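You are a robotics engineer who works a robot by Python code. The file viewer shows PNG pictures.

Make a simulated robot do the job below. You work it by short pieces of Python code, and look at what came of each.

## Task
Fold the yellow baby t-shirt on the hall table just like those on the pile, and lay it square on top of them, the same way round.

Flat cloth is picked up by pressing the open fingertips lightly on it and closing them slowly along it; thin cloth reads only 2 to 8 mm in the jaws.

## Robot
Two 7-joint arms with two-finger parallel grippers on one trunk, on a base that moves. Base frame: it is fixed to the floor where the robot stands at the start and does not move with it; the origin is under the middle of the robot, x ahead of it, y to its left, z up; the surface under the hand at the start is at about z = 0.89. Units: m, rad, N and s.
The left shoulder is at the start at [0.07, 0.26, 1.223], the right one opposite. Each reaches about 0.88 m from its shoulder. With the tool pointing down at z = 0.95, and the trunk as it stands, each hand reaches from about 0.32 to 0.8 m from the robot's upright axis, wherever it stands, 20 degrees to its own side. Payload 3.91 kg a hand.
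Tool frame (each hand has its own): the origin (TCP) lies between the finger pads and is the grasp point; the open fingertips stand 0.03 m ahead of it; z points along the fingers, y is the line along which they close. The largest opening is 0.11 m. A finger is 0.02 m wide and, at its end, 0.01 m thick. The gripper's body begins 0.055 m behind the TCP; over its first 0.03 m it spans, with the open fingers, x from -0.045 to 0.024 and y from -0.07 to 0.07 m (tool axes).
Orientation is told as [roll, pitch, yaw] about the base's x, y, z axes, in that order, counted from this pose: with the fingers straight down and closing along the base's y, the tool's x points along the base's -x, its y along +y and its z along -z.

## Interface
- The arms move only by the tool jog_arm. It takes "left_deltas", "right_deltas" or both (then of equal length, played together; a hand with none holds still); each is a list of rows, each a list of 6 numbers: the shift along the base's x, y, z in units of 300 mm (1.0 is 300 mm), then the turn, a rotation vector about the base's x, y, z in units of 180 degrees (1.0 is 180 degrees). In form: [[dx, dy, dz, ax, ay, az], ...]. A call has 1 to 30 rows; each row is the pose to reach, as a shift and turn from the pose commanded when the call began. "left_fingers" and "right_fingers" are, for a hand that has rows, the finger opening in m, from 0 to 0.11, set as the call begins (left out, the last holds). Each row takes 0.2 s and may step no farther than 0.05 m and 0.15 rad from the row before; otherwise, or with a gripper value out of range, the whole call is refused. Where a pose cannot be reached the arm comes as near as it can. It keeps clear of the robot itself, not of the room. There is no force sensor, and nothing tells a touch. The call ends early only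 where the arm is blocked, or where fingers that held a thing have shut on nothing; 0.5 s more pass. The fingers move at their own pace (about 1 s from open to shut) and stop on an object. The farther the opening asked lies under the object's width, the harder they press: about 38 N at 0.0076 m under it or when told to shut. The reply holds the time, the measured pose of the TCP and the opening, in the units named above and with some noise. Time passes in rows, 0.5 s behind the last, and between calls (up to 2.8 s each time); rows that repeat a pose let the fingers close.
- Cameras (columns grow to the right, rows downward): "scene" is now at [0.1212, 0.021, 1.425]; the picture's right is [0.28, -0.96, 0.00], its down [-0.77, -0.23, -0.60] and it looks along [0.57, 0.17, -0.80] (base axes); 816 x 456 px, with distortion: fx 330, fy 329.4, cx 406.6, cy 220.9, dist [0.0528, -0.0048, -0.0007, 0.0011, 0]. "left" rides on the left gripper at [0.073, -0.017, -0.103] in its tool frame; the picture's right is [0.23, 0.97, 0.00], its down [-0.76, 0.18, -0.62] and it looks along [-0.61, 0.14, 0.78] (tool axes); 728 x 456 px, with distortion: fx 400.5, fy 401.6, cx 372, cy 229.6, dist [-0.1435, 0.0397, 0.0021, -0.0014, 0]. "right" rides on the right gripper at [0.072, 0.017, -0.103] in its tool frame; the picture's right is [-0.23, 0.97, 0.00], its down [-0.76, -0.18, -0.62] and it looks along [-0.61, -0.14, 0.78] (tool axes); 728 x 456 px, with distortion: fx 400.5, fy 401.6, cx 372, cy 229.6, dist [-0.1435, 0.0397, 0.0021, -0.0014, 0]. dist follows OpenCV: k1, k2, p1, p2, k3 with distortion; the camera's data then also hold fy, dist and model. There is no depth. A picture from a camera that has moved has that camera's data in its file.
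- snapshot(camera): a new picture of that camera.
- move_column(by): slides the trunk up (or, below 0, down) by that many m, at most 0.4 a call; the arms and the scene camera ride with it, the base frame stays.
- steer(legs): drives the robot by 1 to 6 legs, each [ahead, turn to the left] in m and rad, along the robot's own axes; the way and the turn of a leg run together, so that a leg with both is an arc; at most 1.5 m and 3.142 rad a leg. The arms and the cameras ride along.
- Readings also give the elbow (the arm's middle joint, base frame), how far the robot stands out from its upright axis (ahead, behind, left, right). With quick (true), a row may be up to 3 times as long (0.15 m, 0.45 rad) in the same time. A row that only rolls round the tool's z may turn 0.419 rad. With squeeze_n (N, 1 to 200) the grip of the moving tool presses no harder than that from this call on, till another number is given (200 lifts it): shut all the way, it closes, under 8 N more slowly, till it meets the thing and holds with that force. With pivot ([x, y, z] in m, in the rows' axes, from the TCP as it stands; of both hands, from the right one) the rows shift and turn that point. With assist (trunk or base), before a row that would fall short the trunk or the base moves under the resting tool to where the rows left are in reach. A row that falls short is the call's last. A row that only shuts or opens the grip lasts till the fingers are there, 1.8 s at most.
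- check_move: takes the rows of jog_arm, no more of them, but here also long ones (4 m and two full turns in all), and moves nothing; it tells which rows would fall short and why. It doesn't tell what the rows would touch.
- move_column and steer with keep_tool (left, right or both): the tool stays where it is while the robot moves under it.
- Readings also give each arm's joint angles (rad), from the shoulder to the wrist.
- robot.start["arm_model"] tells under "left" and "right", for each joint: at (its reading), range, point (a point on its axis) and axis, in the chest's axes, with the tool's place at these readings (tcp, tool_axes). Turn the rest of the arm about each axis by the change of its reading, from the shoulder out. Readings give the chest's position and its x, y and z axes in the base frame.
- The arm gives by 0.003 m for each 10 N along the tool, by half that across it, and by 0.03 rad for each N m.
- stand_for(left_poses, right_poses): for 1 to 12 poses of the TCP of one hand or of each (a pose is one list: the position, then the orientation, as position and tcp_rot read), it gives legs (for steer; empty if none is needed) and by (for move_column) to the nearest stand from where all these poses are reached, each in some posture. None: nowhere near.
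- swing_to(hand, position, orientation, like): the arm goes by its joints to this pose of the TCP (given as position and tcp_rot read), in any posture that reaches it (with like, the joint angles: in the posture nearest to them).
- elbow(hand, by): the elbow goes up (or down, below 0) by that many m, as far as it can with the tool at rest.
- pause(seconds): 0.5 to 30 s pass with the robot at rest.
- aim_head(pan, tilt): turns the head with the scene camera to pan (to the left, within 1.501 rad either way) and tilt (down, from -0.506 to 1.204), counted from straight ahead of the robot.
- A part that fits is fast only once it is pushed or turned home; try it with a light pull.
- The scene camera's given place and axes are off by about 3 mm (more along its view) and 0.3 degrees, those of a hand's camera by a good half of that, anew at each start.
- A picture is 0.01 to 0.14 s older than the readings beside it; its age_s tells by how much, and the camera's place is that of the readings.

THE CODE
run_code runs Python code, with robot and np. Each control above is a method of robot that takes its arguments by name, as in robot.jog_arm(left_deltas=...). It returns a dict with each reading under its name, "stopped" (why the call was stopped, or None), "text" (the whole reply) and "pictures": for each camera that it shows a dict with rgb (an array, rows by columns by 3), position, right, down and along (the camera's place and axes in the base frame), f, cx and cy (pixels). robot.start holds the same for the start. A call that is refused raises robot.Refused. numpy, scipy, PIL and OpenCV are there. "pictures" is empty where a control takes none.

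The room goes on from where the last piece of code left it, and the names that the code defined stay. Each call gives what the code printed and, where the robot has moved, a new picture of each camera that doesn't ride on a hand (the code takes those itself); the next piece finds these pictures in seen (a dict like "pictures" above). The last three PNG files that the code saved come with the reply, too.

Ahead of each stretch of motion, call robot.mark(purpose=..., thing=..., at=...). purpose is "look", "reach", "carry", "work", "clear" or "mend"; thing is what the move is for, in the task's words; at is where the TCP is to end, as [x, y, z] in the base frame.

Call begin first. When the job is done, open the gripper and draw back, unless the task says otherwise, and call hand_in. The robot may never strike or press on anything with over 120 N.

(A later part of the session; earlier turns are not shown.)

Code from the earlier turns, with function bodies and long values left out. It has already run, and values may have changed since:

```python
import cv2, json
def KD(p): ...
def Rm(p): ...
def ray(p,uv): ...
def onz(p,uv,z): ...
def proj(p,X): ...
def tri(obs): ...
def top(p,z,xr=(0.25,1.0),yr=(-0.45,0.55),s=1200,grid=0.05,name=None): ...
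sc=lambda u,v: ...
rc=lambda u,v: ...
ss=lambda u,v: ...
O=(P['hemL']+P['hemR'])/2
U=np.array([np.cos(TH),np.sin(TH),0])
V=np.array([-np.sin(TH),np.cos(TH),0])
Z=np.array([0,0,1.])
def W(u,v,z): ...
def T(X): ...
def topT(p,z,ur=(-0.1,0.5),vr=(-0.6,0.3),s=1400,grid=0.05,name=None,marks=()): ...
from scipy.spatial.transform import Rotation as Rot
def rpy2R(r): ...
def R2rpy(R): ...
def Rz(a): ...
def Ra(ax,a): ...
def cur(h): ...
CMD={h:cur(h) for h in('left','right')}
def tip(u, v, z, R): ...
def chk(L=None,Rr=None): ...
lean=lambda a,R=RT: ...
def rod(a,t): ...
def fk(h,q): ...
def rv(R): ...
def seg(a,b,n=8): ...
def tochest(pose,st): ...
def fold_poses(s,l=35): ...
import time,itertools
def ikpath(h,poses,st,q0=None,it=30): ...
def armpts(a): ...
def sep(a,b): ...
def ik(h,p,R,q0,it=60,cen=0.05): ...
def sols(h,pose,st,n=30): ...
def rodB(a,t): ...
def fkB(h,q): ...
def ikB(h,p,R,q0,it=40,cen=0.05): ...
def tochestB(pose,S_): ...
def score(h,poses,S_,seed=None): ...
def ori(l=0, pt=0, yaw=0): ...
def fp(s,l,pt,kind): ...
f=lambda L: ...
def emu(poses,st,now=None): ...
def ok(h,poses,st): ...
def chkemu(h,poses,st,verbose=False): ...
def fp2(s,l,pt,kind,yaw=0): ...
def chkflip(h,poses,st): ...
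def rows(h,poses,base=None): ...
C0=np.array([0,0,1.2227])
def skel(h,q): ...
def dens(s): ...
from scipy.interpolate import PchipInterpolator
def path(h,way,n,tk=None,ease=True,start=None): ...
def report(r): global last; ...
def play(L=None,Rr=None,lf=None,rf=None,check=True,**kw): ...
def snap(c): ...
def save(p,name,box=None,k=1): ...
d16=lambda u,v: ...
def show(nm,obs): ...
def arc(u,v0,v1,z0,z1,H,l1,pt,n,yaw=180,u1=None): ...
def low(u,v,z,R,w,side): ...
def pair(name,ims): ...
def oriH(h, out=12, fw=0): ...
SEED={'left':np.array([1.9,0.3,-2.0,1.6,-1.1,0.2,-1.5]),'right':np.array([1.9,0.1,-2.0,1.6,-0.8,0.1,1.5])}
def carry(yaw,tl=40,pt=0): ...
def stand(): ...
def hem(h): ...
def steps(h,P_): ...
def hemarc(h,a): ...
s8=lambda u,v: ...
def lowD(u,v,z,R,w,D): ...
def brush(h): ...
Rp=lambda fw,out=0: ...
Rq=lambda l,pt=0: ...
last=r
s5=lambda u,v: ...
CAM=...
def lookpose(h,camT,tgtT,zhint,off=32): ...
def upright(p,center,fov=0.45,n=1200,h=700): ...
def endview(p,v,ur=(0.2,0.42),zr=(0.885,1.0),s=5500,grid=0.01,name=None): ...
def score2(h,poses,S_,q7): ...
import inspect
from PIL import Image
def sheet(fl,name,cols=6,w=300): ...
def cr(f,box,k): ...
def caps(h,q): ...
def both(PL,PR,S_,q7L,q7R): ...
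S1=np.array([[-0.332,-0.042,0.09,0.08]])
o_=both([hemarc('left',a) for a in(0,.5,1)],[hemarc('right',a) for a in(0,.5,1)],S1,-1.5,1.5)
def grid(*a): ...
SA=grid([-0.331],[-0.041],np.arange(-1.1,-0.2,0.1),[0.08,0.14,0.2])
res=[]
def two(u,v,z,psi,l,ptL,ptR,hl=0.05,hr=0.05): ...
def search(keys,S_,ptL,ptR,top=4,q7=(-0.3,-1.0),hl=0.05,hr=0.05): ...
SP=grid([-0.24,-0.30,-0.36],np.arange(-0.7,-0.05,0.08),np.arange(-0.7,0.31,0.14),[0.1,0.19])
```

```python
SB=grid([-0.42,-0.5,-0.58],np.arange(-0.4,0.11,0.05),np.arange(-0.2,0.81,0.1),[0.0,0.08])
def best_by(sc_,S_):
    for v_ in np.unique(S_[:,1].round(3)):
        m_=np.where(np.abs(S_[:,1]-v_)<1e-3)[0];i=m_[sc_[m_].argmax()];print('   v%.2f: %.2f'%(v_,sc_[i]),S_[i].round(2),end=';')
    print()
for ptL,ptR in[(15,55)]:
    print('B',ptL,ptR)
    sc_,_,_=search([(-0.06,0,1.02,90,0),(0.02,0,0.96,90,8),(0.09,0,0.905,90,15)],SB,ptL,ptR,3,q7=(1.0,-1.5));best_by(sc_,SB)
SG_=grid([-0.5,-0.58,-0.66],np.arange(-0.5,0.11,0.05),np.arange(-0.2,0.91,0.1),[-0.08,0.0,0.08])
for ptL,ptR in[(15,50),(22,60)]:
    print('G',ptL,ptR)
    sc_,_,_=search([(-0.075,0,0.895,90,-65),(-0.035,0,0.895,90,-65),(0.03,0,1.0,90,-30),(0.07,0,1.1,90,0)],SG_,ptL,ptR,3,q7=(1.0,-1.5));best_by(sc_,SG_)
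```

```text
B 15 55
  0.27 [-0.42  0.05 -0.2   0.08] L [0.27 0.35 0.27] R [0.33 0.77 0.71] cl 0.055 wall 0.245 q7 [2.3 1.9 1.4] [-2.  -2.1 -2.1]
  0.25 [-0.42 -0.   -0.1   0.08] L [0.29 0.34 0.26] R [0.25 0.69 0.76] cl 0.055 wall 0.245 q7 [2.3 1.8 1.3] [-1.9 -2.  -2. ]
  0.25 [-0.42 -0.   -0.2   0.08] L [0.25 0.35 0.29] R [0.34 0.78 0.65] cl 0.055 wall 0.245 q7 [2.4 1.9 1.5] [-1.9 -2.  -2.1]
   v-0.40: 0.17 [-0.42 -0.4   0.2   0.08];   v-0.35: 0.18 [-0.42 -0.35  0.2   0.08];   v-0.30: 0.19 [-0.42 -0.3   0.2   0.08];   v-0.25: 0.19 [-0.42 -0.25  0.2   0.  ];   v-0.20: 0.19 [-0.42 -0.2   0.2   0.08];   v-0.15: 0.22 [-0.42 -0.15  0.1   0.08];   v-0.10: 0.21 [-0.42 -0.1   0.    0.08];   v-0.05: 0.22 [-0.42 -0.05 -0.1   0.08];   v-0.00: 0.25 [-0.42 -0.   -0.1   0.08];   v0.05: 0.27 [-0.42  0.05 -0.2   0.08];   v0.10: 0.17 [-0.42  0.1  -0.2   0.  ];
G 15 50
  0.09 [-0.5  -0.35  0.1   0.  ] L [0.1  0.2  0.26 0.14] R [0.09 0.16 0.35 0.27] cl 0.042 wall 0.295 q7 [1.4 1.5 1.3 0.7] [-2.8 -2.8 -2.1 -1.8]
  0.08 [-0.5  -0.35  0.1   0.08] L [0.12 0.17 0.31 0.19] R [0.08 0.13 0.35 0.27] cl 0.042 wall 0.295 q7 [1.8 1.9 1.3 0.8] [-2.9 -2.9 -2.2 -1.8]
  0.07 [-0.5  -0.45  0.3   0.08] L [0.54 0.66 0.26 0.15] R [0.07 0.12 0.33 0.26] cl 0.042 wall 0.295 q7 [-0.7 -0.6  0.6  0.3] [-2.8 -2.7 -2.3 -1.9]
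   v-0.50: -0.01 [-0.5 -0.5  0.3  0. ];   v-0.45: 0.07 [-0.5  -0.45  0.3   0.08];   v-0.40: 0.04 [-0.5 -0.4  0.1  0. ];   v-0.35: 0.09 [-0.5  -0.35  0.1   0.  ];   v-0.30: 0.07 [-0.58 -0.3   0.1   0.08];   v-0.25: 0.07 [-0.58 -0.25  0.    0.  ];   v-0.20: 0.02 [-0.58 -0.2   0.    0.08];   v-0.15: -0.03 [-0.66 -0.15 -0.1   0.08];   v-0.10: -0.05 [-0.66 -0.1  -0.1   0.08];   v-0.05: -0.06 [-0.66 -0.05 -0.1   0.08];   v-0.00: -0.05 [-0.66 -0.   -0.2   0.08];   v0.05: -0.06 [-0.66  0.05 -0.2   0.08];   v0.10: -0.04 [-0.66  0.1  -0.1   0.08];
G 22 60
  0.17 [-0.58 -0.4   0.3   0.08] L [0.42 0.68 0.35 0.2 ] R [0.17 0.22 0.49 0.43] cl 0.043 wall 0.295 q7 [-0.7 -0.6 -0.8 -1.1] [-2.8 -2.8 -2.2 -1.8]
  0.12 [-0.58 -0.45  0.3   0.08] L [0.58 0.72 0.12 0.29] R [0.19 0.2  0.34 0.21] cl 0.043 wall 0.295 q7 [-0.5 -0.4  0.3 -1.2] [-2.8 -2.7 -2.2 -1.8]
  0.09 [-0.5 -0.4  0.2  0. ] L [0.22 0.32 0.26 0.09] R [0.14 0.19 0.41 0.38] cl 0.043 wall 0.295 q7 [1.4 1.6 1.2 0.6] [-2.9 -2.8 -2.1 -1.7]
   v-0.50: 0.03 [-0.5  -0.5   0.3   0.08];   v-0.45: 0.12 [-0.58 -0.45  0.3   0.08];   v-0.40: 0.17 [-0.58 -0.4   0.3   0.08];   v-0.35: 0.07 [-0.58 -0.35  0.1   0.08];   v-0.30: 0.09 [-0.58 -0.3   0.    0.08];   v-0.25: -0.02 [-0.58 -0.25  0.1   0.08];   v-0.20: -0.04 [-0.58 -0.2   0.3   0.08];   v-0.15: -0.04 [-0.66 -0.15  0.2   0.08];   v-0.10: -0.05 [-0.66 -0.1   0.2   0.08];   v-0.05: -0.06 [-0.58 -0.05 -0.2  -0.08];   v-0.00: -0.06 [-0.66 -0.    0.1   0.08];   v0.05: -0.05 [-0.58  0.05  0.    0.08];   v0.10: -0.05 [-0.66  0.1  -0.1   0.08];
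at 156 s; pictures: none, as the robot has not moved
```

```python
def two(u,v,z,psi,l,ptL,ptR,hl=0.05,hr=0.05,lR=None):
    Rr_=Rz(np.radians(psi));e=Rr_@U;c=W(u,v,z)
    RL_,RR_=Rr_@ori(l,ptL,180),Rr_@ori(l if lR is None else lR,ptR,0)
    return (c+hl*e-0.03*RL_[:,2],RL_),(c-hr*e-0.03*RR_[:,2],RR_)
SA=grid([-0.331],[-0.041],np.arange(-0.871,-0.4,0.1),[0.078,0.14,0.2])
for ptL,ptR in[(12,40),(15,45),(20,50)]:
    print('== ',ptL,ptR)
    print('A');search([(0.307,-0.322,0.968,0,-50),(0.307,-0.37,1.08,0,-25),(0.29,-0.38,1.15,10,-10)],SA,ptL,ptR,2,q7=(-0.3,1.4))
    print('G');sc_,_,_=search([(-0.075,0,0.895,90,-65),(-0.035,0,0.895,90,-65),(0.03,0,1.0,90,-30),(0.07,0,1.1,90,0)],SG_,ptL,ptR,3,q7=(0.5,0.5));best_by(sc_,SG_)
    print('H');search([(0.306,-0.31,1.07,0,0),(0.306,-0.38,1.02,0,10),(0.303,-0.44,0.972,0,20)],SP,ptL,ptR,3,q7=(-0.3,1.6))
```

```text
==  12 40
A
  0.15 [-0.33 -0.04 -0.57  0.2 ] L [0.8  0.56 0.23] R [0.15 0.43 0.18] cl 0.057 wall 0.018 q7 [-0.4 -0.2  0.1] [1.2 1.2 1.5]
  0.06 [-0.33 -0.04 -0.57  0.08] L [0.83 0.48 0.12] R [0.19 0.21 0.06] cl 0.057 wall 0.018 q7 [-0.2 -0.1  0.1] [ 1.5  0.8 -0.6]
G
  0.18 [-0.58 -0.2   0.    0.08] L [0.19 0.31 0.27 0.18] R [0.53 0.53 0.49 0.23] cl 0.057 wall 0.295 q7 [1.2 1.3 1.5 0.9] [-0.4 -0.3  0.6  1. ]
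  0.17 [-0.5  -0.25  0.3   0.  ] L [0.19 0.3  0.31 0.17] R [0.3  0.32 0.51 0.73] cl 0.057 wall 0.295 q7 [0.9 1.  1.4 0.7] [1.4 1.7 1.6 1.7]
  0.15 [-0.5 -0.3  0.3  0. ] L [0.2  0.31 0.35 0.15] R [0.26 0.23 0.58 0.62] cl 0.057 wall 0.295 q7 [1.3 1.5 1.3 0.6] [1.3 1.5 1.6 1.7]
   v-0.50: -0.03 [-0.5  -0.5   0.4   0.08];   v-0.45: 0.02 [-0.5  -0.45  0.3   0.  ];   v-0.40: 0.10 [-0.5  -0.4   0.4   0.08];   v-0.35: 0.14 [-0.5  -0.35  0.5   0.08];   v-0.30: 0.15 [-0.5 -0.3  0.3  0. ];   v-0.25: 0.17 [-0.5  -0.25  0.3   0.  ];   v-0.20: 0.18 [-0.58 -0.2   0.    0.08];   v-0.15: -0.01 [-0.58 -0.15  0.1   0.08];   v-0.10: 0.05 [-0.58 -0.1   0.2   0.08];   v-0.05: 0.11 [-0.66 -0.05  0.    0.08];   v-0.00: 0.10 [-0.66 -0.   -0.1   0.08];   v0.05: -0.01 [-0.66  0.05 -0.1   0.08];   v0.10: -0.04 [-0.66  0.1  -0.1   0.08];
H
  0.06 [-0.3  -0.54  0.14  0.19] L [0.43 0.24 0.1 ] R [0.06 0.35 0.62] cl 0.017 wall 0.019 q7 [-0.7 -0.7 -2. ] [1.9 1.9 2.1]
  0.05 [-0.3  -0.38 -0.28  0.19] L [0.39 0.3  0.05] R [0.05 0.31 0.55] cl 0.054 wall 0.019 q7 [-0.2 -0.2 -0.4] [1.7 1.7 1.7]
  0.04 [-0.24 -0.22 -0.7   0.19] L [0.32 0.28 0.16] R [0.04 0.33 0.51] cl 0.057 wall 0.019 q7 [0.4 0.3 0.1] [2.4 2.1 1.9]
==  15 45
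A
  0.21 [-0.33 -0.04 -0.57  0.14] L [0.81 0.52 0.23] R [0.21 0.42 0.28] cl 0.059 wall 0.026 q7 [-0.3 -0.1  0.1] [1.5 1.5 1.7]
  0.18 [-0.33 -0.04 -0.57  0.2 ] L [0.8  0.58 0.24] R [0.18 0.5  0.38] cl 0.059 wall 0.026 q7 [-0.4 -0.2  0. ] [1.3 1.3 1.5]
G
  0.21 [-0.5  -0.3   0.3   0.08] L [0.24 0.21 0.35 0.21] R [0.39 0.56 0.46 0.33] cl 0.059 wall 0.295 q7 [1.6 1.7 1.3 0.7] [-0.8 -0.7  0.5  1.3]
  0.20 [-0.5  -0.25  0.3   0.08] L [0.2  0.31 0.29 0.22] R [0.43 0.62 0.47 0.37] cl 0.059 wall 0.295 q7 [1.3 1.4 1.4 0.8] [-1.  -0.8  0.8  1.4]
  0.16 [-0.5  -0.3   0.2   0.08] L [0.16 0.28 0.3  0.22] R [0.43 0.48 0.46 0.31] cl 0.059 wall 0.295 q7 [1.5 1.6 1.4 0.8] [-0.7 -0.6  0.5  1.2]
   v-0.50: -0.02 [-0.5 -0.5  0.3  0. ];   v-0.45: 0.09 [-0.5  -0.45  0.3   0.08];   v-0.40: 0.11 [-0.5  -0.4   0.4   0.08];   v-0.35: 0.12 [-0.5  -0.35  0.1   0.08];   v-0.30: 0.21 [-0.5  -0.3   0.3   0.08];   v-0.25: 0.20 [-0.5  -0.25  0.3   0.08];   v-0.20: 0.09 [-0.58 -0.2   0.1   0.08];   v-0.15: -0.01 [-0.58 -0.15  0.1   0.08];   v-0.10: 0.15 [-0.66 -0.1   0.    0.08];   v-0.05: 0.04 [-0.58 -0.05  0.1   0.08];   v-0.00: 0.12 [-0.66 -0.   -0.1   0.08];   v0.05: -0.05 [-0.66  0.05  0.    0.08];   v0.10: -0.05 [-0.66  0.1  -0.1   0.08];
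H
  0.10 [-0.24 -0.22 -0.7   0.19] L [0.31 0.27 0.16] R [0.1  0.37 0.54] cl 0.059 wall 0.027 q7 [0.4 0.4 0.1] [2.2 1.9 1.8]
  0.08 [-0.3  -0.54  0.14  0.19] L [0.46 0.29 0.12] R [0.08 0.37 0.61] cl 0.032 wall 0.027 q7 [-0.7 -0.6 -1.7] [2.  2.1 2.2]
  0.08 [-0.24 -0.3  -0.56  0.19] L [0.32 0.28 0.19] R [0.08 0.35 0.55] cl 0.059 wall 0.027 q7 [0.3 0.3 0.2] [1.7 1.7 1.7]
==  20 50
A
  0.24 [-0.33 -0.04 -0.57  0.14] L [0.79 0.51 0.24] R [0.24 0.53 0.42] cl 0.058 wall 0.039 q7 [-0.3 -0.1  0.1] [1.5 1.5 1.6]
  0.21 [-0.33 -0.04 -0.57  0.08] L [0.81 0.45 0.21] R [0.27 0.23 0.34] cl 0.058 wall 0.039 q7 [-0.2  0.   0.1] [1.6 1.7 1.8]
G
  0.22 [-0.58 -0.4   0.3   0.08] L [0.5  0.74 0.35 0.22] R [0.35 0.37 0.44 0.26] cl 0.058 wall 0.295 q7 [-0.7 -0.5 -0.6 -1.1] [-0.1 -0.1  0.6  1. ]
  0.17 [-0.5  -0.3   0.3   0.08] L [0.21 0.32 0.28 0.17] R [0.49 0.61 0.69 0.43] cl 0.058 wall 0.295 q7 [1.3 1.4 1.4 0.8] [-0.7 -0.6  0.7  1.3]
  0.17 [-0.5  -0.35  0.2   0.08] L [0.19 0.27 0.28 0.17] R [0.35 0.39 0.43 0.37] cl 0.058 wall 0.295 q7 [1.6 1.7 1.3 0.8] [-0.5 -0.4  0.5  1.1]
   v-0.50: 0.04 [-0.5  -0.5   0.3   0.08];   v-0.45: 0.13 [-0.5  -0.45  0.3   0.08];   v-0.40: 0.22 [-0.58 -0.4   0.3   0.08];   v-0.35: 0.17 [-0.5  -0.35  0.2   0.08];   v-0.30: 0.17 [-0.5  -0.3   0.3   0.08];   v-0.25: 0.08 [-0.58 -0.25  0.1   0.08];   v-0.20: 0.06 [-0.58 -0.2   0.2   0.08];   v-0.15: 0.08 [-0.58 -0.15  0.2   0.08];   v-0.10: 0.13 [-0.66 -0.1   0.    0.08];   v-0.05: -0.01 [-0.66 -0.05  0.    0.08];   v-0.00: -0.06 [-0.66 -0.   -0.2   0.08];   v0.05: -0.05 [-0.66  0.05  0.    0.08];   v0.10: -0.04 [-0.66  0.1  -0.1   0.08];
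H
  0.15 [-0.24 -0.22 -0.7   0.19] L [0.28 0.25 0.15] R [0.16 0.4  0.55] cl 0.058 wall 0.037 q7 [0.5 0.5 0.2] [2.  1.9 1.8]
  0.12 [-0.3  -0.38 -0.14  0.19] L [0.42 0.3  0.12] R [0.23 0.51 0.6 ] cl 0.055 wall 0.04 q7 [-0.2 -0.2 -1.4] [2.  2.1 2.1]
  0.12 [-0.3  -0.3  -0.28  0.19] L [0.39 0.27 0.12] R [0.28 0.56 0.68] cl 0.052 wall 0.04 q7 [-0.  -0.1 -1.6] [2.1 2.1 2. ]
at 156 s; pictures: none, as the robot has not moved
```

```python
pL0=CMD['left'];print(T(pL0[0]+0.03*pL0[1][:,2]).round(4), np.round(CMD['right'][1].T@np.c_[U,V,Z],2))
n=22
Lp=path('left',[tip(0.308,-0.276,0.968,Rq(-64))],n)
RA=ori(-55,50,0)
preR=(tip(0.255,-0.280,0.968,RA)[0]-0.06*RA[:,2],RA)
Rp_=path('right',[tip(0.20,-0.50,1.05,ori(25,38,0)),tip(0.17,-0.35,1.06,ori(-20,44,0)),preR],n)
print(steps('right',Rp_))
print(robot.check_move(left_deltas=rows('left',Lp),right_deltas=rows('right',Rp_))['text'])
for p_,R_ in Rp_[::3]: print(T(p_+0.03*R_[:,2]).round(3),T(p_+R_@CAM['right'][0]).round(3))
```

```text
[ 0.308 -0.316  0.968] [[ 0.35 -0.83 -0.43]
 [-0.56  0.18 -0.81]
 [ 0.75  0.53 -0.41]]
(np.float64(0.053), np.float64(0.272))
right hand would fall short: row 19, 20, 21, 22 (row 19: joint 2, 5 at its end (1 is at the shoulder); short by 0.013 m and 0.052 rad; another posture of the arm reaches the last pose; with assist the robot looks for a place from which the rows are in reach)
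[ 0.267 -0.563  0.984] [ 0.178 -0.686  0.99 ]
[ 0.261 -0.56   0.998] [ 0.148 -0.663  0.998]
[ 0.246 -0.549  1.02 ] [ 0.109 -0.613  1.037]
[ 0.218 -0.522  1.043] [ 0.077 -0.547  1.092]
[ 0.181 -0.457  1.053] [ 0.043 -0.451  1.115]
[ 0.173 -0.34   1.06 ] [ 0.028 -0.307  1.093]
[ 0.193 -0.281  1.023] [ 0.046 -0.244  1.038]
[ 0.209 -0.248  0.99 ] [ 0.061 -0.214  0.994]
at 159 s; pictures: scene
```

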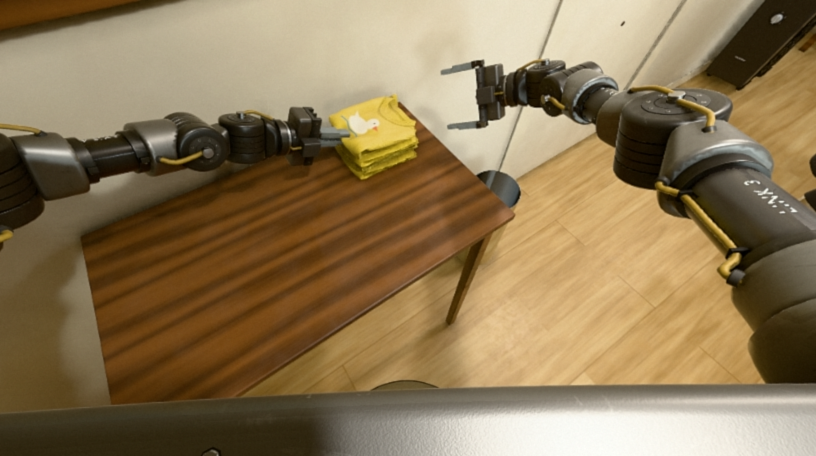

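```python
def frombody(p,R):
    return np.array(last['chest position'])+np.array(last['chest axes']).T@p, np.array(last['chest axes']).T@R
def tobody(po):
    A_=np.array(last['chest axes']);return A_@(po[0]-np.array(last['chest position'])),A_@po[1]
def solve(h,po,q0,it=60):
    p,R=tobody(po);q,e,mg,_=ikB(h,p[None],R[None],np.array(q0,float)[None],it=it);return q[0],e[0],mg[0]
def fkW(h,q):
    pp,RR,_,_=fkB(h,np.array(q)[None]);return frombody(pp[0],RR[0])
def jpath(h,qs,goal,n,tk=None):
    """rows along a joint spline from the present joints through qs, ending exactly at goal"""
    q0=np.array(last[h+'_joint angles']);Q=np.vstack([q0]+list(qs))
    if tk is None:
        d=np.linalg.norm(np.diff(Q,axis=0),axis=1);tk=np.cumsum(d)/d.sum()
    t=np.linspace(0,1,n+1)[1:];t=t-0.5*np.sin(2*np.pi*t)/(2*np.pi)
    X=PchipInterpolator(np.r_[0,tk],Q,axis=0)(t)
    a=fkW(h,q0);b=fkW(h,Q[-1]);c=CMD[h]
    e0=(c[0]-a[0],rv(c[1]@a[1].T));e1=(goal[0]-b[0],rv(goal[1]@b[1].T));out=[]
    for s,q in zip(t,X):
        p,R=fkW(h,q);out.append((p+(1-s)*e0[0]+s*e1[0],Rot.from_rotvec((1-s)*e0[1]+s*e1[1]).as_matrix()@R))
    return out
def tipT(po): return T(po[0]+0.03*po[1][:,2])
print(tipT(fkW('right',last['right_joint angles'])),tipT(cur('right')))
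for l_,pt_ in[(-55,50),(-50,52),(-45,55)]:
    RA=ori(l_,pt_,0);g_=tip(0.255,-0.280,0.968,RA);preR=(g_[0]-0.05*RA[:,2],RA)
    for po in(preR,g_):
        q,e,mg=solve('right',po,[1.3,-0.2,-2.1,1.3,-0.2,-1.2,1.4]);print(l_,pt_,q.round(2),round(e,4),round(mg,2))
```

```text
[ 0.26662941 -0.56375935  0.98112877] [ 0.26681392 -0.56393816  0.98081083]
-55 50 [ 1.11 -0.15 -1.71  1.51 -0.38 -1.71  1.02] 0.0 0.25
-55 50 [ 1.16 -0.16 -1.78  1.34 -0.33 -1.54  1.04] 0.0 0.24
-50 52 [ 1.12 -0.1  -1.69  1.57 -0.39 -1.66  1.08] 0.0 0.3
-50 52 [ 1.17 -0.13 -1.77  1.39 -0.33 -1.49  1.1 ] 0.0 0.28
-45 55 [ 1.15 -0.06 -1.72  1.63 -0.38 -1.59  1.17] 0.0 0.35
-45 55 [ 1.2  -0.09 -1.8   1.45 -0.28 -1.42  1.16] 0.0 0.32
at 159 s; pictures: none, as the robot has not moved
```

```python
RA=ori(-52,52,0);gA=tip(0.255,-0.280,0.968,RA);preR=(gA[0]-0.055*RA[:,2],RA)
qe,_,_=solve('right',preR,[1.15,-0.12,-1.8,1.55,-0.35,-1.65,1.08])
q0=np.array(last['right_joint angles'])
qm=(q0+qe)/2+np.array([0.12,0.15,0,0.35,0,0.1,0])
n=26
Rp_=jpath('right',[qm],preR,n) if False else jpath('right',[qm,qe],preR,n)
Lp=path('left',[tip(0.308,-0.276,0.968,Rq(-64))],n)
print(steps('right',Rp_))
print(robot.check_move(left_deltas=rows('left',Lp),right_deltas=rows('right',Rp_))['text'])
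for p_,R_ in Rp_[::2]: print(tipT((p_,R_)).round(3),T(p_+R_@CAM['right'][0]).round(3),(np.c_[U,V,Z].T@R_[:,2]).round(2),(np.c_[U,V,Z].T@R_[:,1]).round(2))
```

```text
(np.float64(0.027), np.float64(0.106))
every row is in reach
[ 0.273 -0.549  0.981] [ 0.19  -0.676  0.99 ] [ 0.74  0.53 -0.41] [-0.57  0.19 -0.8 ]
[ 0.283 -0.517  0.981] [ 0.2   -0.644  0.989] [ 0.74  0.54 -0.41] [-0.59  0.2  -0.79]
[ 0.291 -0.477  0.982] [ 0.207 -0.604  0.988] [ 0.73  0.55 -0.41] [-0.6   0.22 -0.77]
[ 0.295 -0.428  0.983] [ 0.21  -0.553  0.989] [ 0.72  0.54 -0.43] [-0.62  0.25 -0.74]
[ 0.294 -0.376  0.983] [ 0.203 -0.498  0.992] [ 0.73  0.51 -0.45] [-0.64  0.29 -0.71]
[ 0.29  -0.338  0.985] [ 0.188 -0.45   0.996] [ 0.76  0.44 -0.47] [-0.63  0.35 -0.69]
[ 0.29  -0.329  0.986] [ 0.171 -0.422  1.002] [ 0.82  0.29 -0.49] [-0.57  0.43 -0.7 ]
[ 0.29  -0.332  0.985] [ 0.155 -0.399  1.004] [ 0.86  0.11 -0.5 ] [-0.48  0.51 -0.71]
[ 0.281 -0.318  0.982] [ 0.135 -0.36   1.   ] [ 0.87 -0.06 -0.49] [-0.37  0.57 -0.73]
[ 0.265 -0.298  0.98 ] [ 0.115 -0.318  0.995] [ 0.86 -0.19 -0.47] [-0.27  0.6  -0.75]
[ 0.248 -0.281  0.98 ] [ 0.097 -0.282  0.992] [ 0.85 -0.3  -0.44] [-0.18  0.62 -0.76]
[ 0.232 -0.267  0.983] [ 0.081 -0.254  0.991] [ 0.82 -0.39 -0.42] [-0.1   0.62 -0.78]
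[ 0.218 -0.258  0.987] [ 0.068 -0.233  0.991] [ 0.8  -0.45 -0.39] [-0.03  0.62 -0.78]
at 162 s; pictures: scene
```

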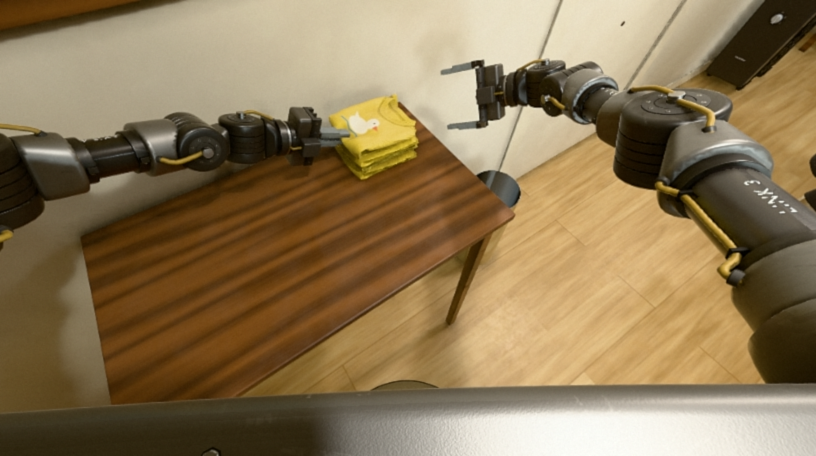

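```python
def retip(P_,way,tk,h):
    t=np.linspace(0,1,len(P_)+1)[1:];t=t-0.5*np.sin(2*np.pi*t)/(2*np.pi)
    X=PchipInterpolator(np.r_[0,tk],np.vstack([tipT(CMD[h])]+way),axis=0)(t)
    return [tip(*x,po[1]) for x,po in zip(X,P_)]
Rp2=retip(Rp_,[(0.195,-0.525,0.995),(0.165,-0.42,1.0),(0.178,-0.30,0.995),tipT(preR)],[0.22,0.48,0.78,1],'right')
print(steps('right',Rp2))
c=robot.check_move(left_deltas=rows('left',Lp),right_deltas=rows('right',Rp2))['text'];print(c)
if 'short' not in c:
    robot.mark(purpose='mend',thing='yellow baby t-shirt',at=[float(x) for x in preR[0]])
    play(Lp,Rp2,rf=0.06,check=False)
    ps=snap('scene');pr=snap('right');pl=snap('left')
    save(ps,'s.png',(280,70,460,200),7);save(pr,'r.png',None,1.6);save(pl,'l.png',None,1.6)
```

```text
(np.float64(0.028), np.float64(0.106))
every row is in reach
t=170.5 stopped=None
  left tipT [ 0.3075 -0.2769  0.968 ] w 0.0061 err_mm [-0.6 -0.9  0. ] rot_err 0.004 q [ 1.26  0.75 -1.77  1.51 -0.07  0.14 -0.3 ]
  right tipT [ 0.2106 -0.2537  0.9892] w 0.0588 err_mm [-1.1 -0.3  0.3] rot_err 0.005 q [ 1.15 -0.11 -1.82  1.59 -0.06 -1.69  0.85]
at 171 s; pictures: scene, s.png, r.png, l.png
```

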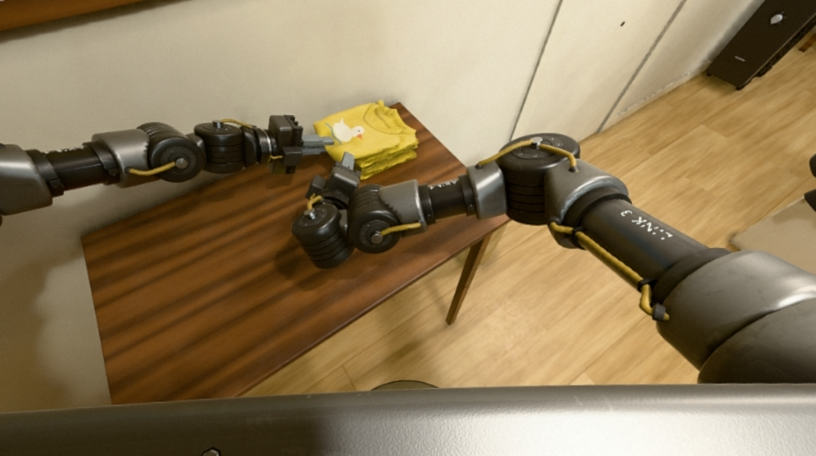

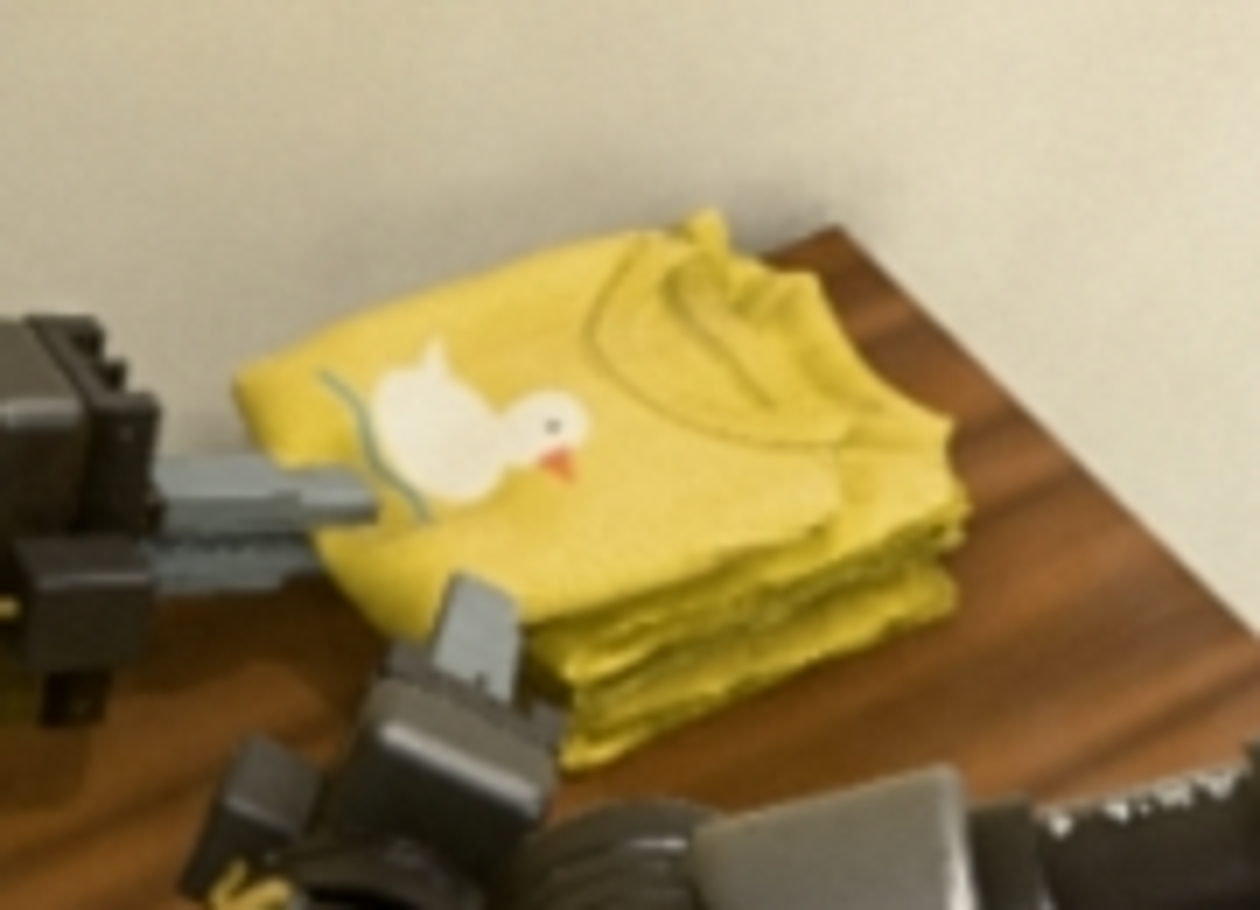

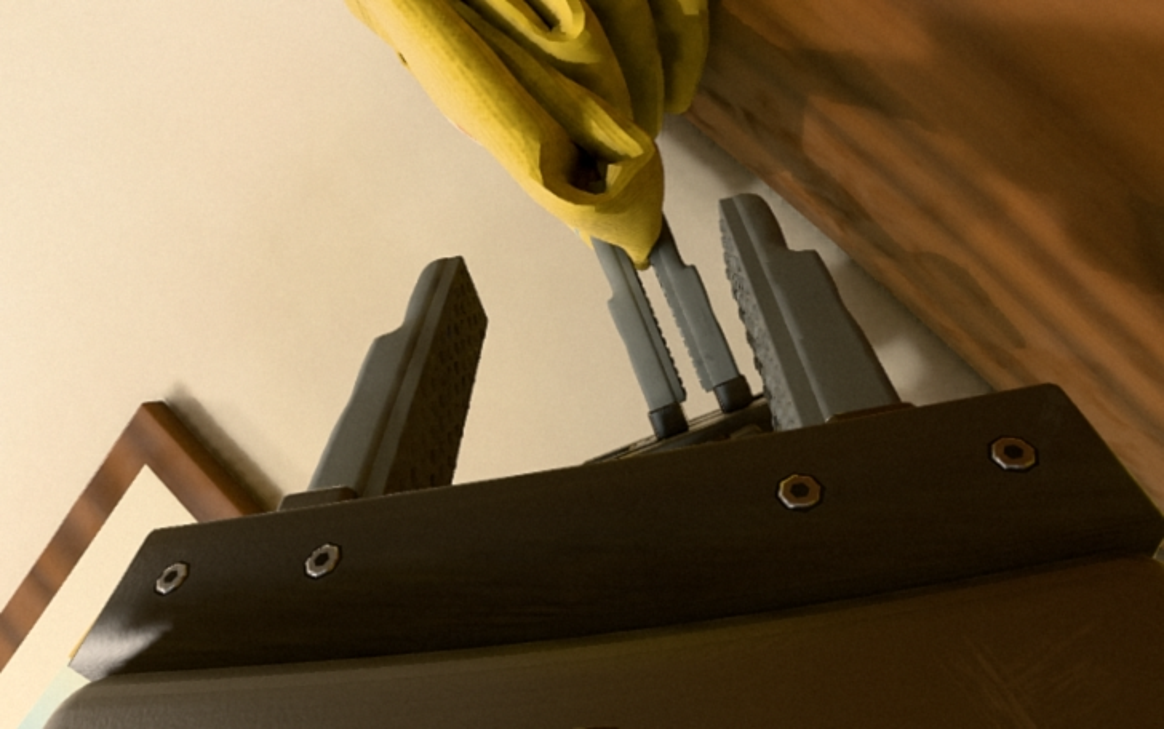

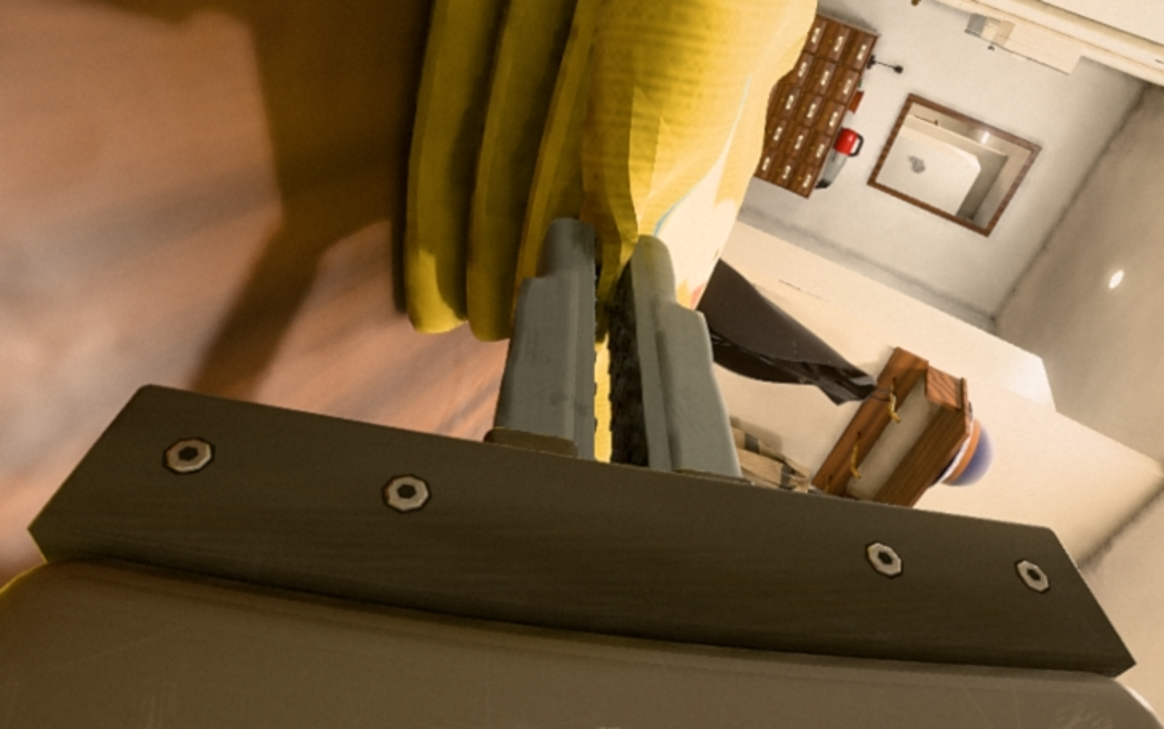

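```python
def sideview(p,u,vr=(-0.36,-0.22),zr=(0.9,1.01),s=6000,grid=0.01,name=None):
    vs=np.arange(vr[1],vr[0],-1/s);zs=np.arange(zr[1],zr[0],-1/s);Vv,Zz=np.meshgrid(vs,zs)
    uv=proj(p,O+Vv.reshape(-1,1)*V+u*U+Zz.reshape(-1,1)*Z).astype(np.float32)
    im=cv2.remap(p['rgb'],uv[:,0].reshape(Vv.shape),uv[:,1].reshape(Vv.shape),cv2.INTER_CUBIC).copy();ov=im.copy()
    for x in np.arange(np.ceil(vr[0]/grid)*grid,vr[1],grid):
        c=int(round((vr[1]-x)*s));cv2.line(ov,(c,0),(c,im.shape[0]),(0,255,255),1)
        for I in(im,ov):cv2.putText(I,'%.2f'%x,(c+2,12),0,0.4,(255,255,255),1)
    for z in np.arange(np.ceil(zr[0]/grid)*grid,zr[1],grid):
        c=int(round((zr[1]-z)*s));cv2.line(ov,(0,c),(im.shape[1],c),(0,255,255),1)
        for I in(im,ov):cv2.putText(I,'%.2f'%z,(2,c-2),0,0.4,(255,255,255),1)
    im=cv2.addWeighted(im,0.75,ov,0.25,0)
    if name:Image.fromarray(im).save(name)
    return im
sideview(pr,0.235,name='e.png')
topT(ps,0.968,ur=(0.18,0.44),vr=(-0.50,-0.22),s=3400,grid=0.02,name='t.png')
```

```text
at 171 s; pictures: e.png, t.png
```

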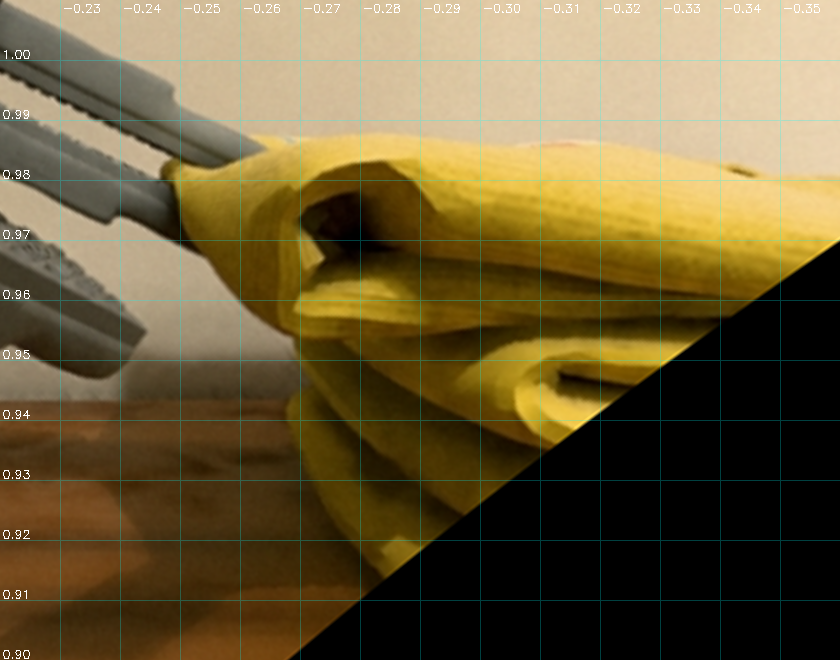

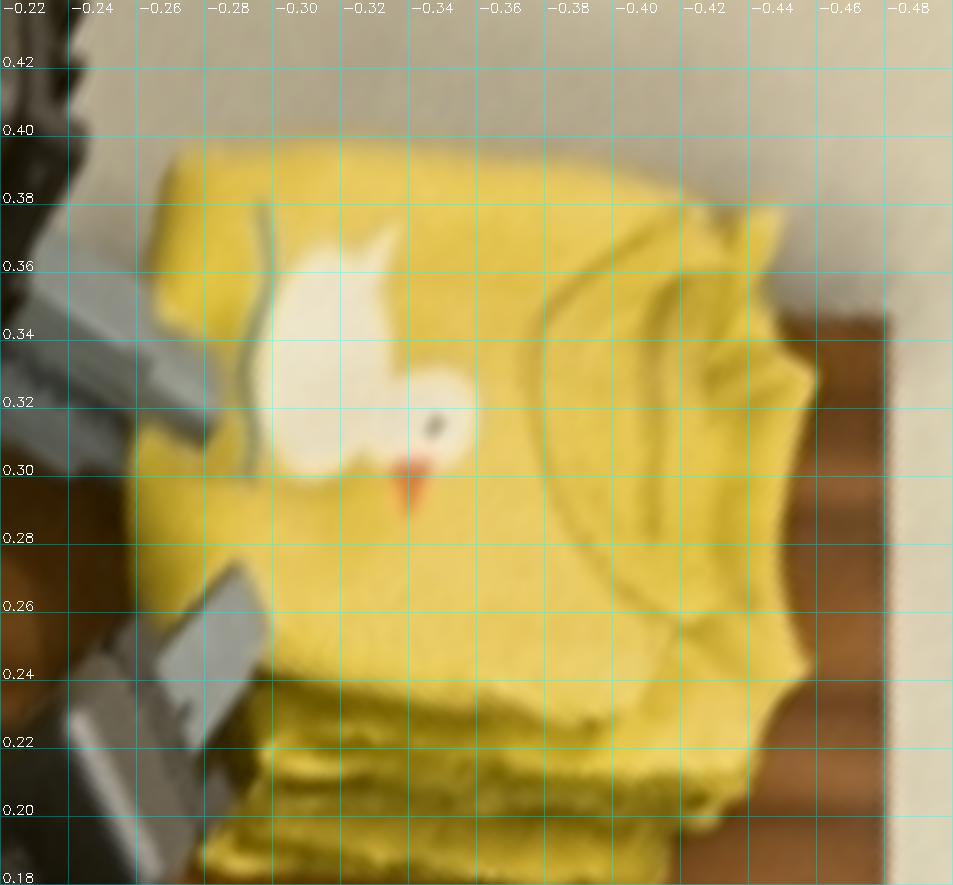

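```python
gA=tip(0.261,-0.284,0.968,RA)
robot.mark(purpose='mend',thing='yellow baby t-shirt',at=[float(x) for x in gA[0]])
play(None,path('right',[gA],6))
play(None,[gA],rf=0.0,squeeze_n=12)
LA=ori(-56,18,180);gL_=tip(0.360,-0.290,0.968,LA)
print(robot.check_move(left_deltas=rows('left',path('left',[gL_],8)))['text'])
ps=snap('scene');pr=snap('right');pl=snap('left')
save(ps,'s.png',(280,70,460,200),7);save(pr,'r.png',None,1.6);save(pl,'l.png',None,1.6)
```

```text
t=172.1 stopped=None
  left tipT [ 0.3076 -0.2768  0.968 ] w 0.0061 err_mm [-0.5 -0.8  0. ] rot_err 0.004 q [ 1.26  0.75 -1.77  1.51 -0.07  0.14 -0.3 ]
  right tipT [ 0.2601 -0.2849  0.9677] w 0.0588 err_mm [-0.9 -0.9 -0.4] rot_err 0.005 q [ 1.16 -0.12 -1.83  1.38 -0.05 -1.49  0.85]
t=175.9 stopped=None
  left tipT [ 0.3075 -0.2767  0.968 ] w 0.0061 err_mm [-0.5 -0.7  0. ] rot_err 0.004 q [ 1.26  0.75 -1.77  1.51 -0.07  0.14 -0.3 ]
  right tipT [ 0.2608 -0.2842  0.9679] w 0.0077 err_mm [-0.2 -0.2 -0.1] rot_err 0.002 q [ 1.16 -0.12 -1.83  1.38 -0.05 -1.48  0.85]
every row is in reach
at 176 s; pictures: scene, s.png, r.png, l.png
```

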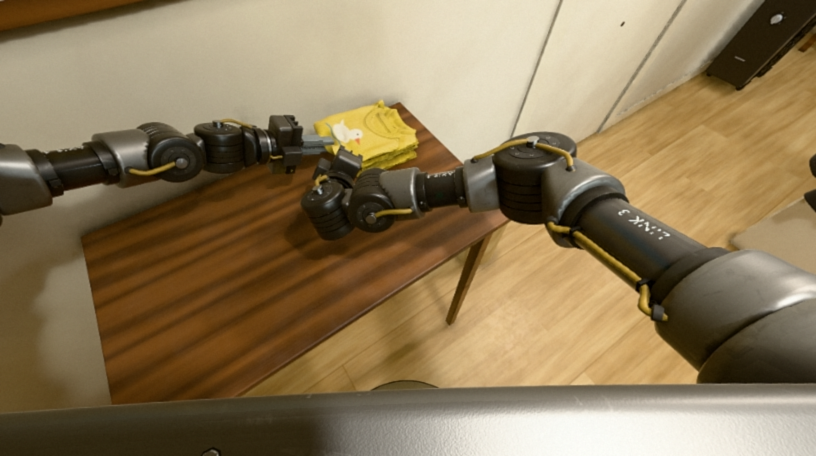

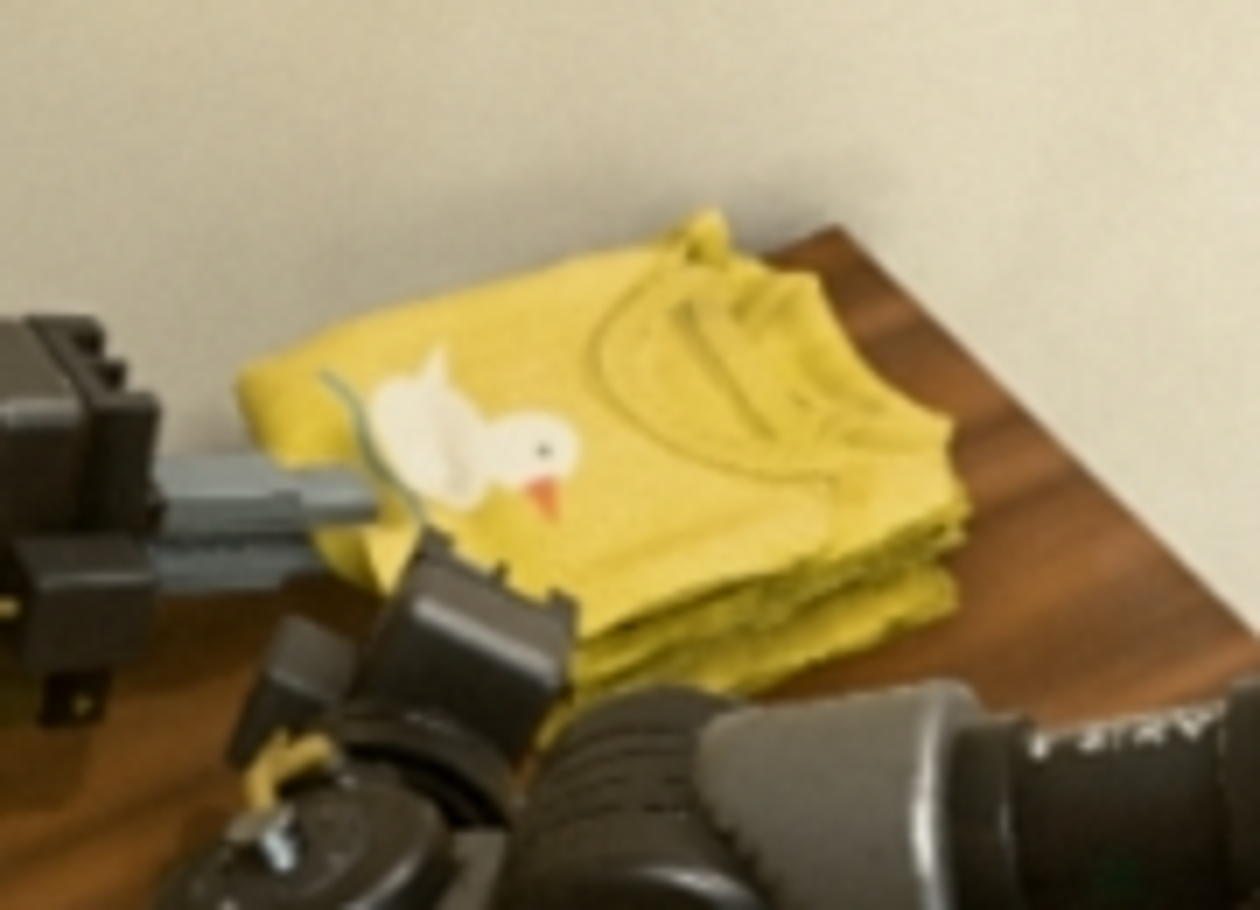

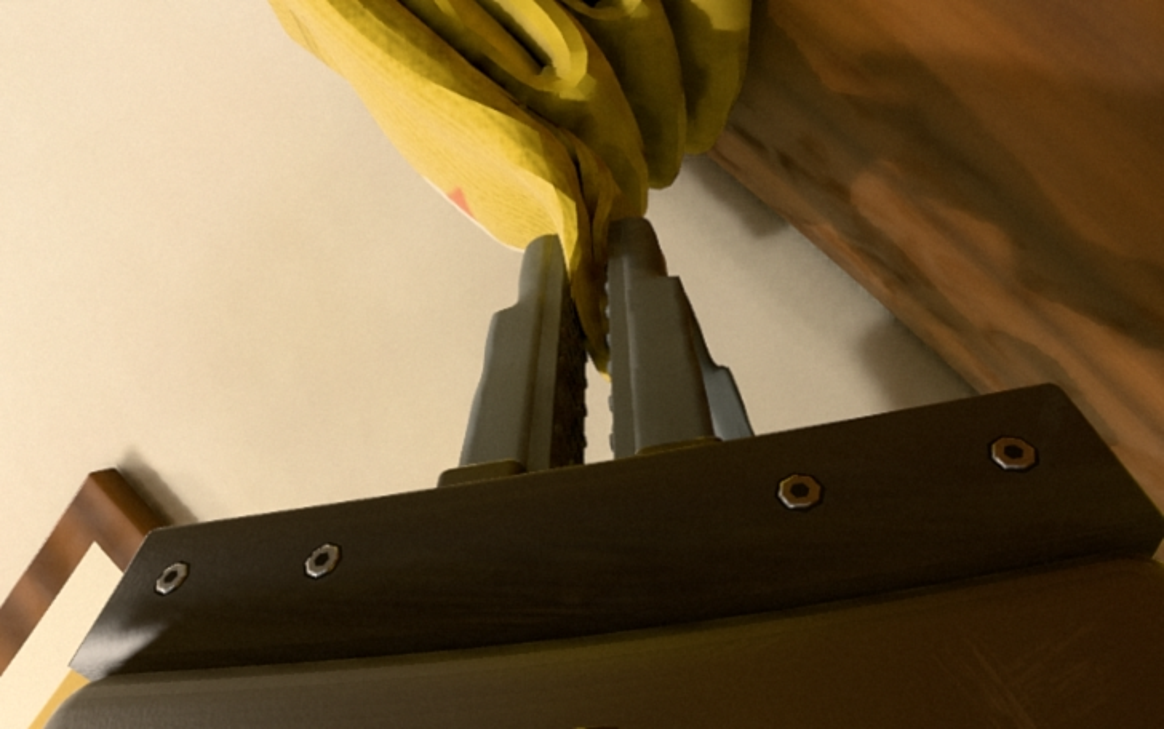

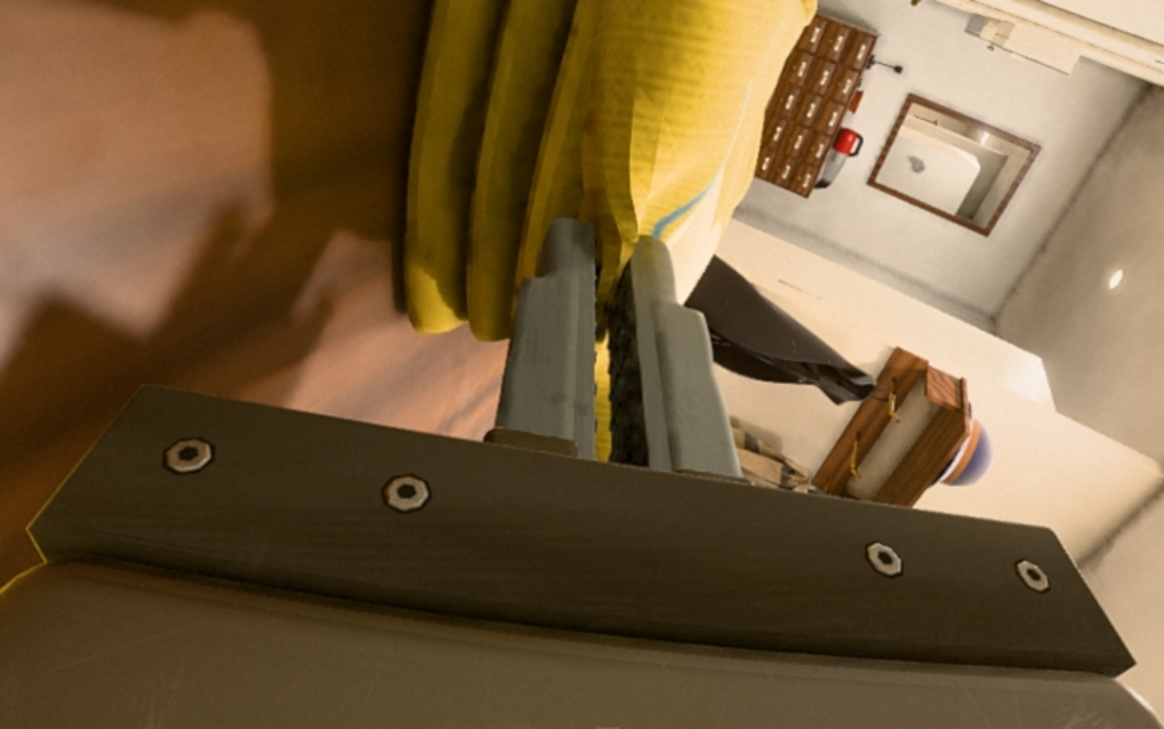

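```python
gL_=tip(0.365,-0.290,0.968,LA)
robot.mark(purpose='mend',thing='yellow baby t-shirt',at=[float(x) for x in gL_[0]])
c0=CMD['left']
play([c0,c0,c0]+path('left',[tip(0.335,-0.278,0.969,ori(-61,8,180)),gL_],8),None,lf=0.06,squeeze_n=200)
ps=snap('scene');pr=snap('right');pl=snap('left')
save(ps,'s.png',(280,70,460,200),7);save(pl,'l.png',None,1.6)
```

```text
t=179.1 stopped=None
  left tipT [ 0.3648 -0.2902  0.9682] w 0.0602 err_mm [-0.4 -0.3  0.2] rot_err 0.006 q [ 1.32  0.68 -1.79  1.51 -0.15 -0.26 -0.25]
  right tipT [ 0.2609 -0.2846  0.9679] w 0.0077 err_mm [-0.1 -0.6 -0.1] rot_err 0.002 q [ 1.16 -0.12 -1.83  1.38 -0.05 -1.48  0.85]
at 179 s; pictures: scene, s.png, l.png
```

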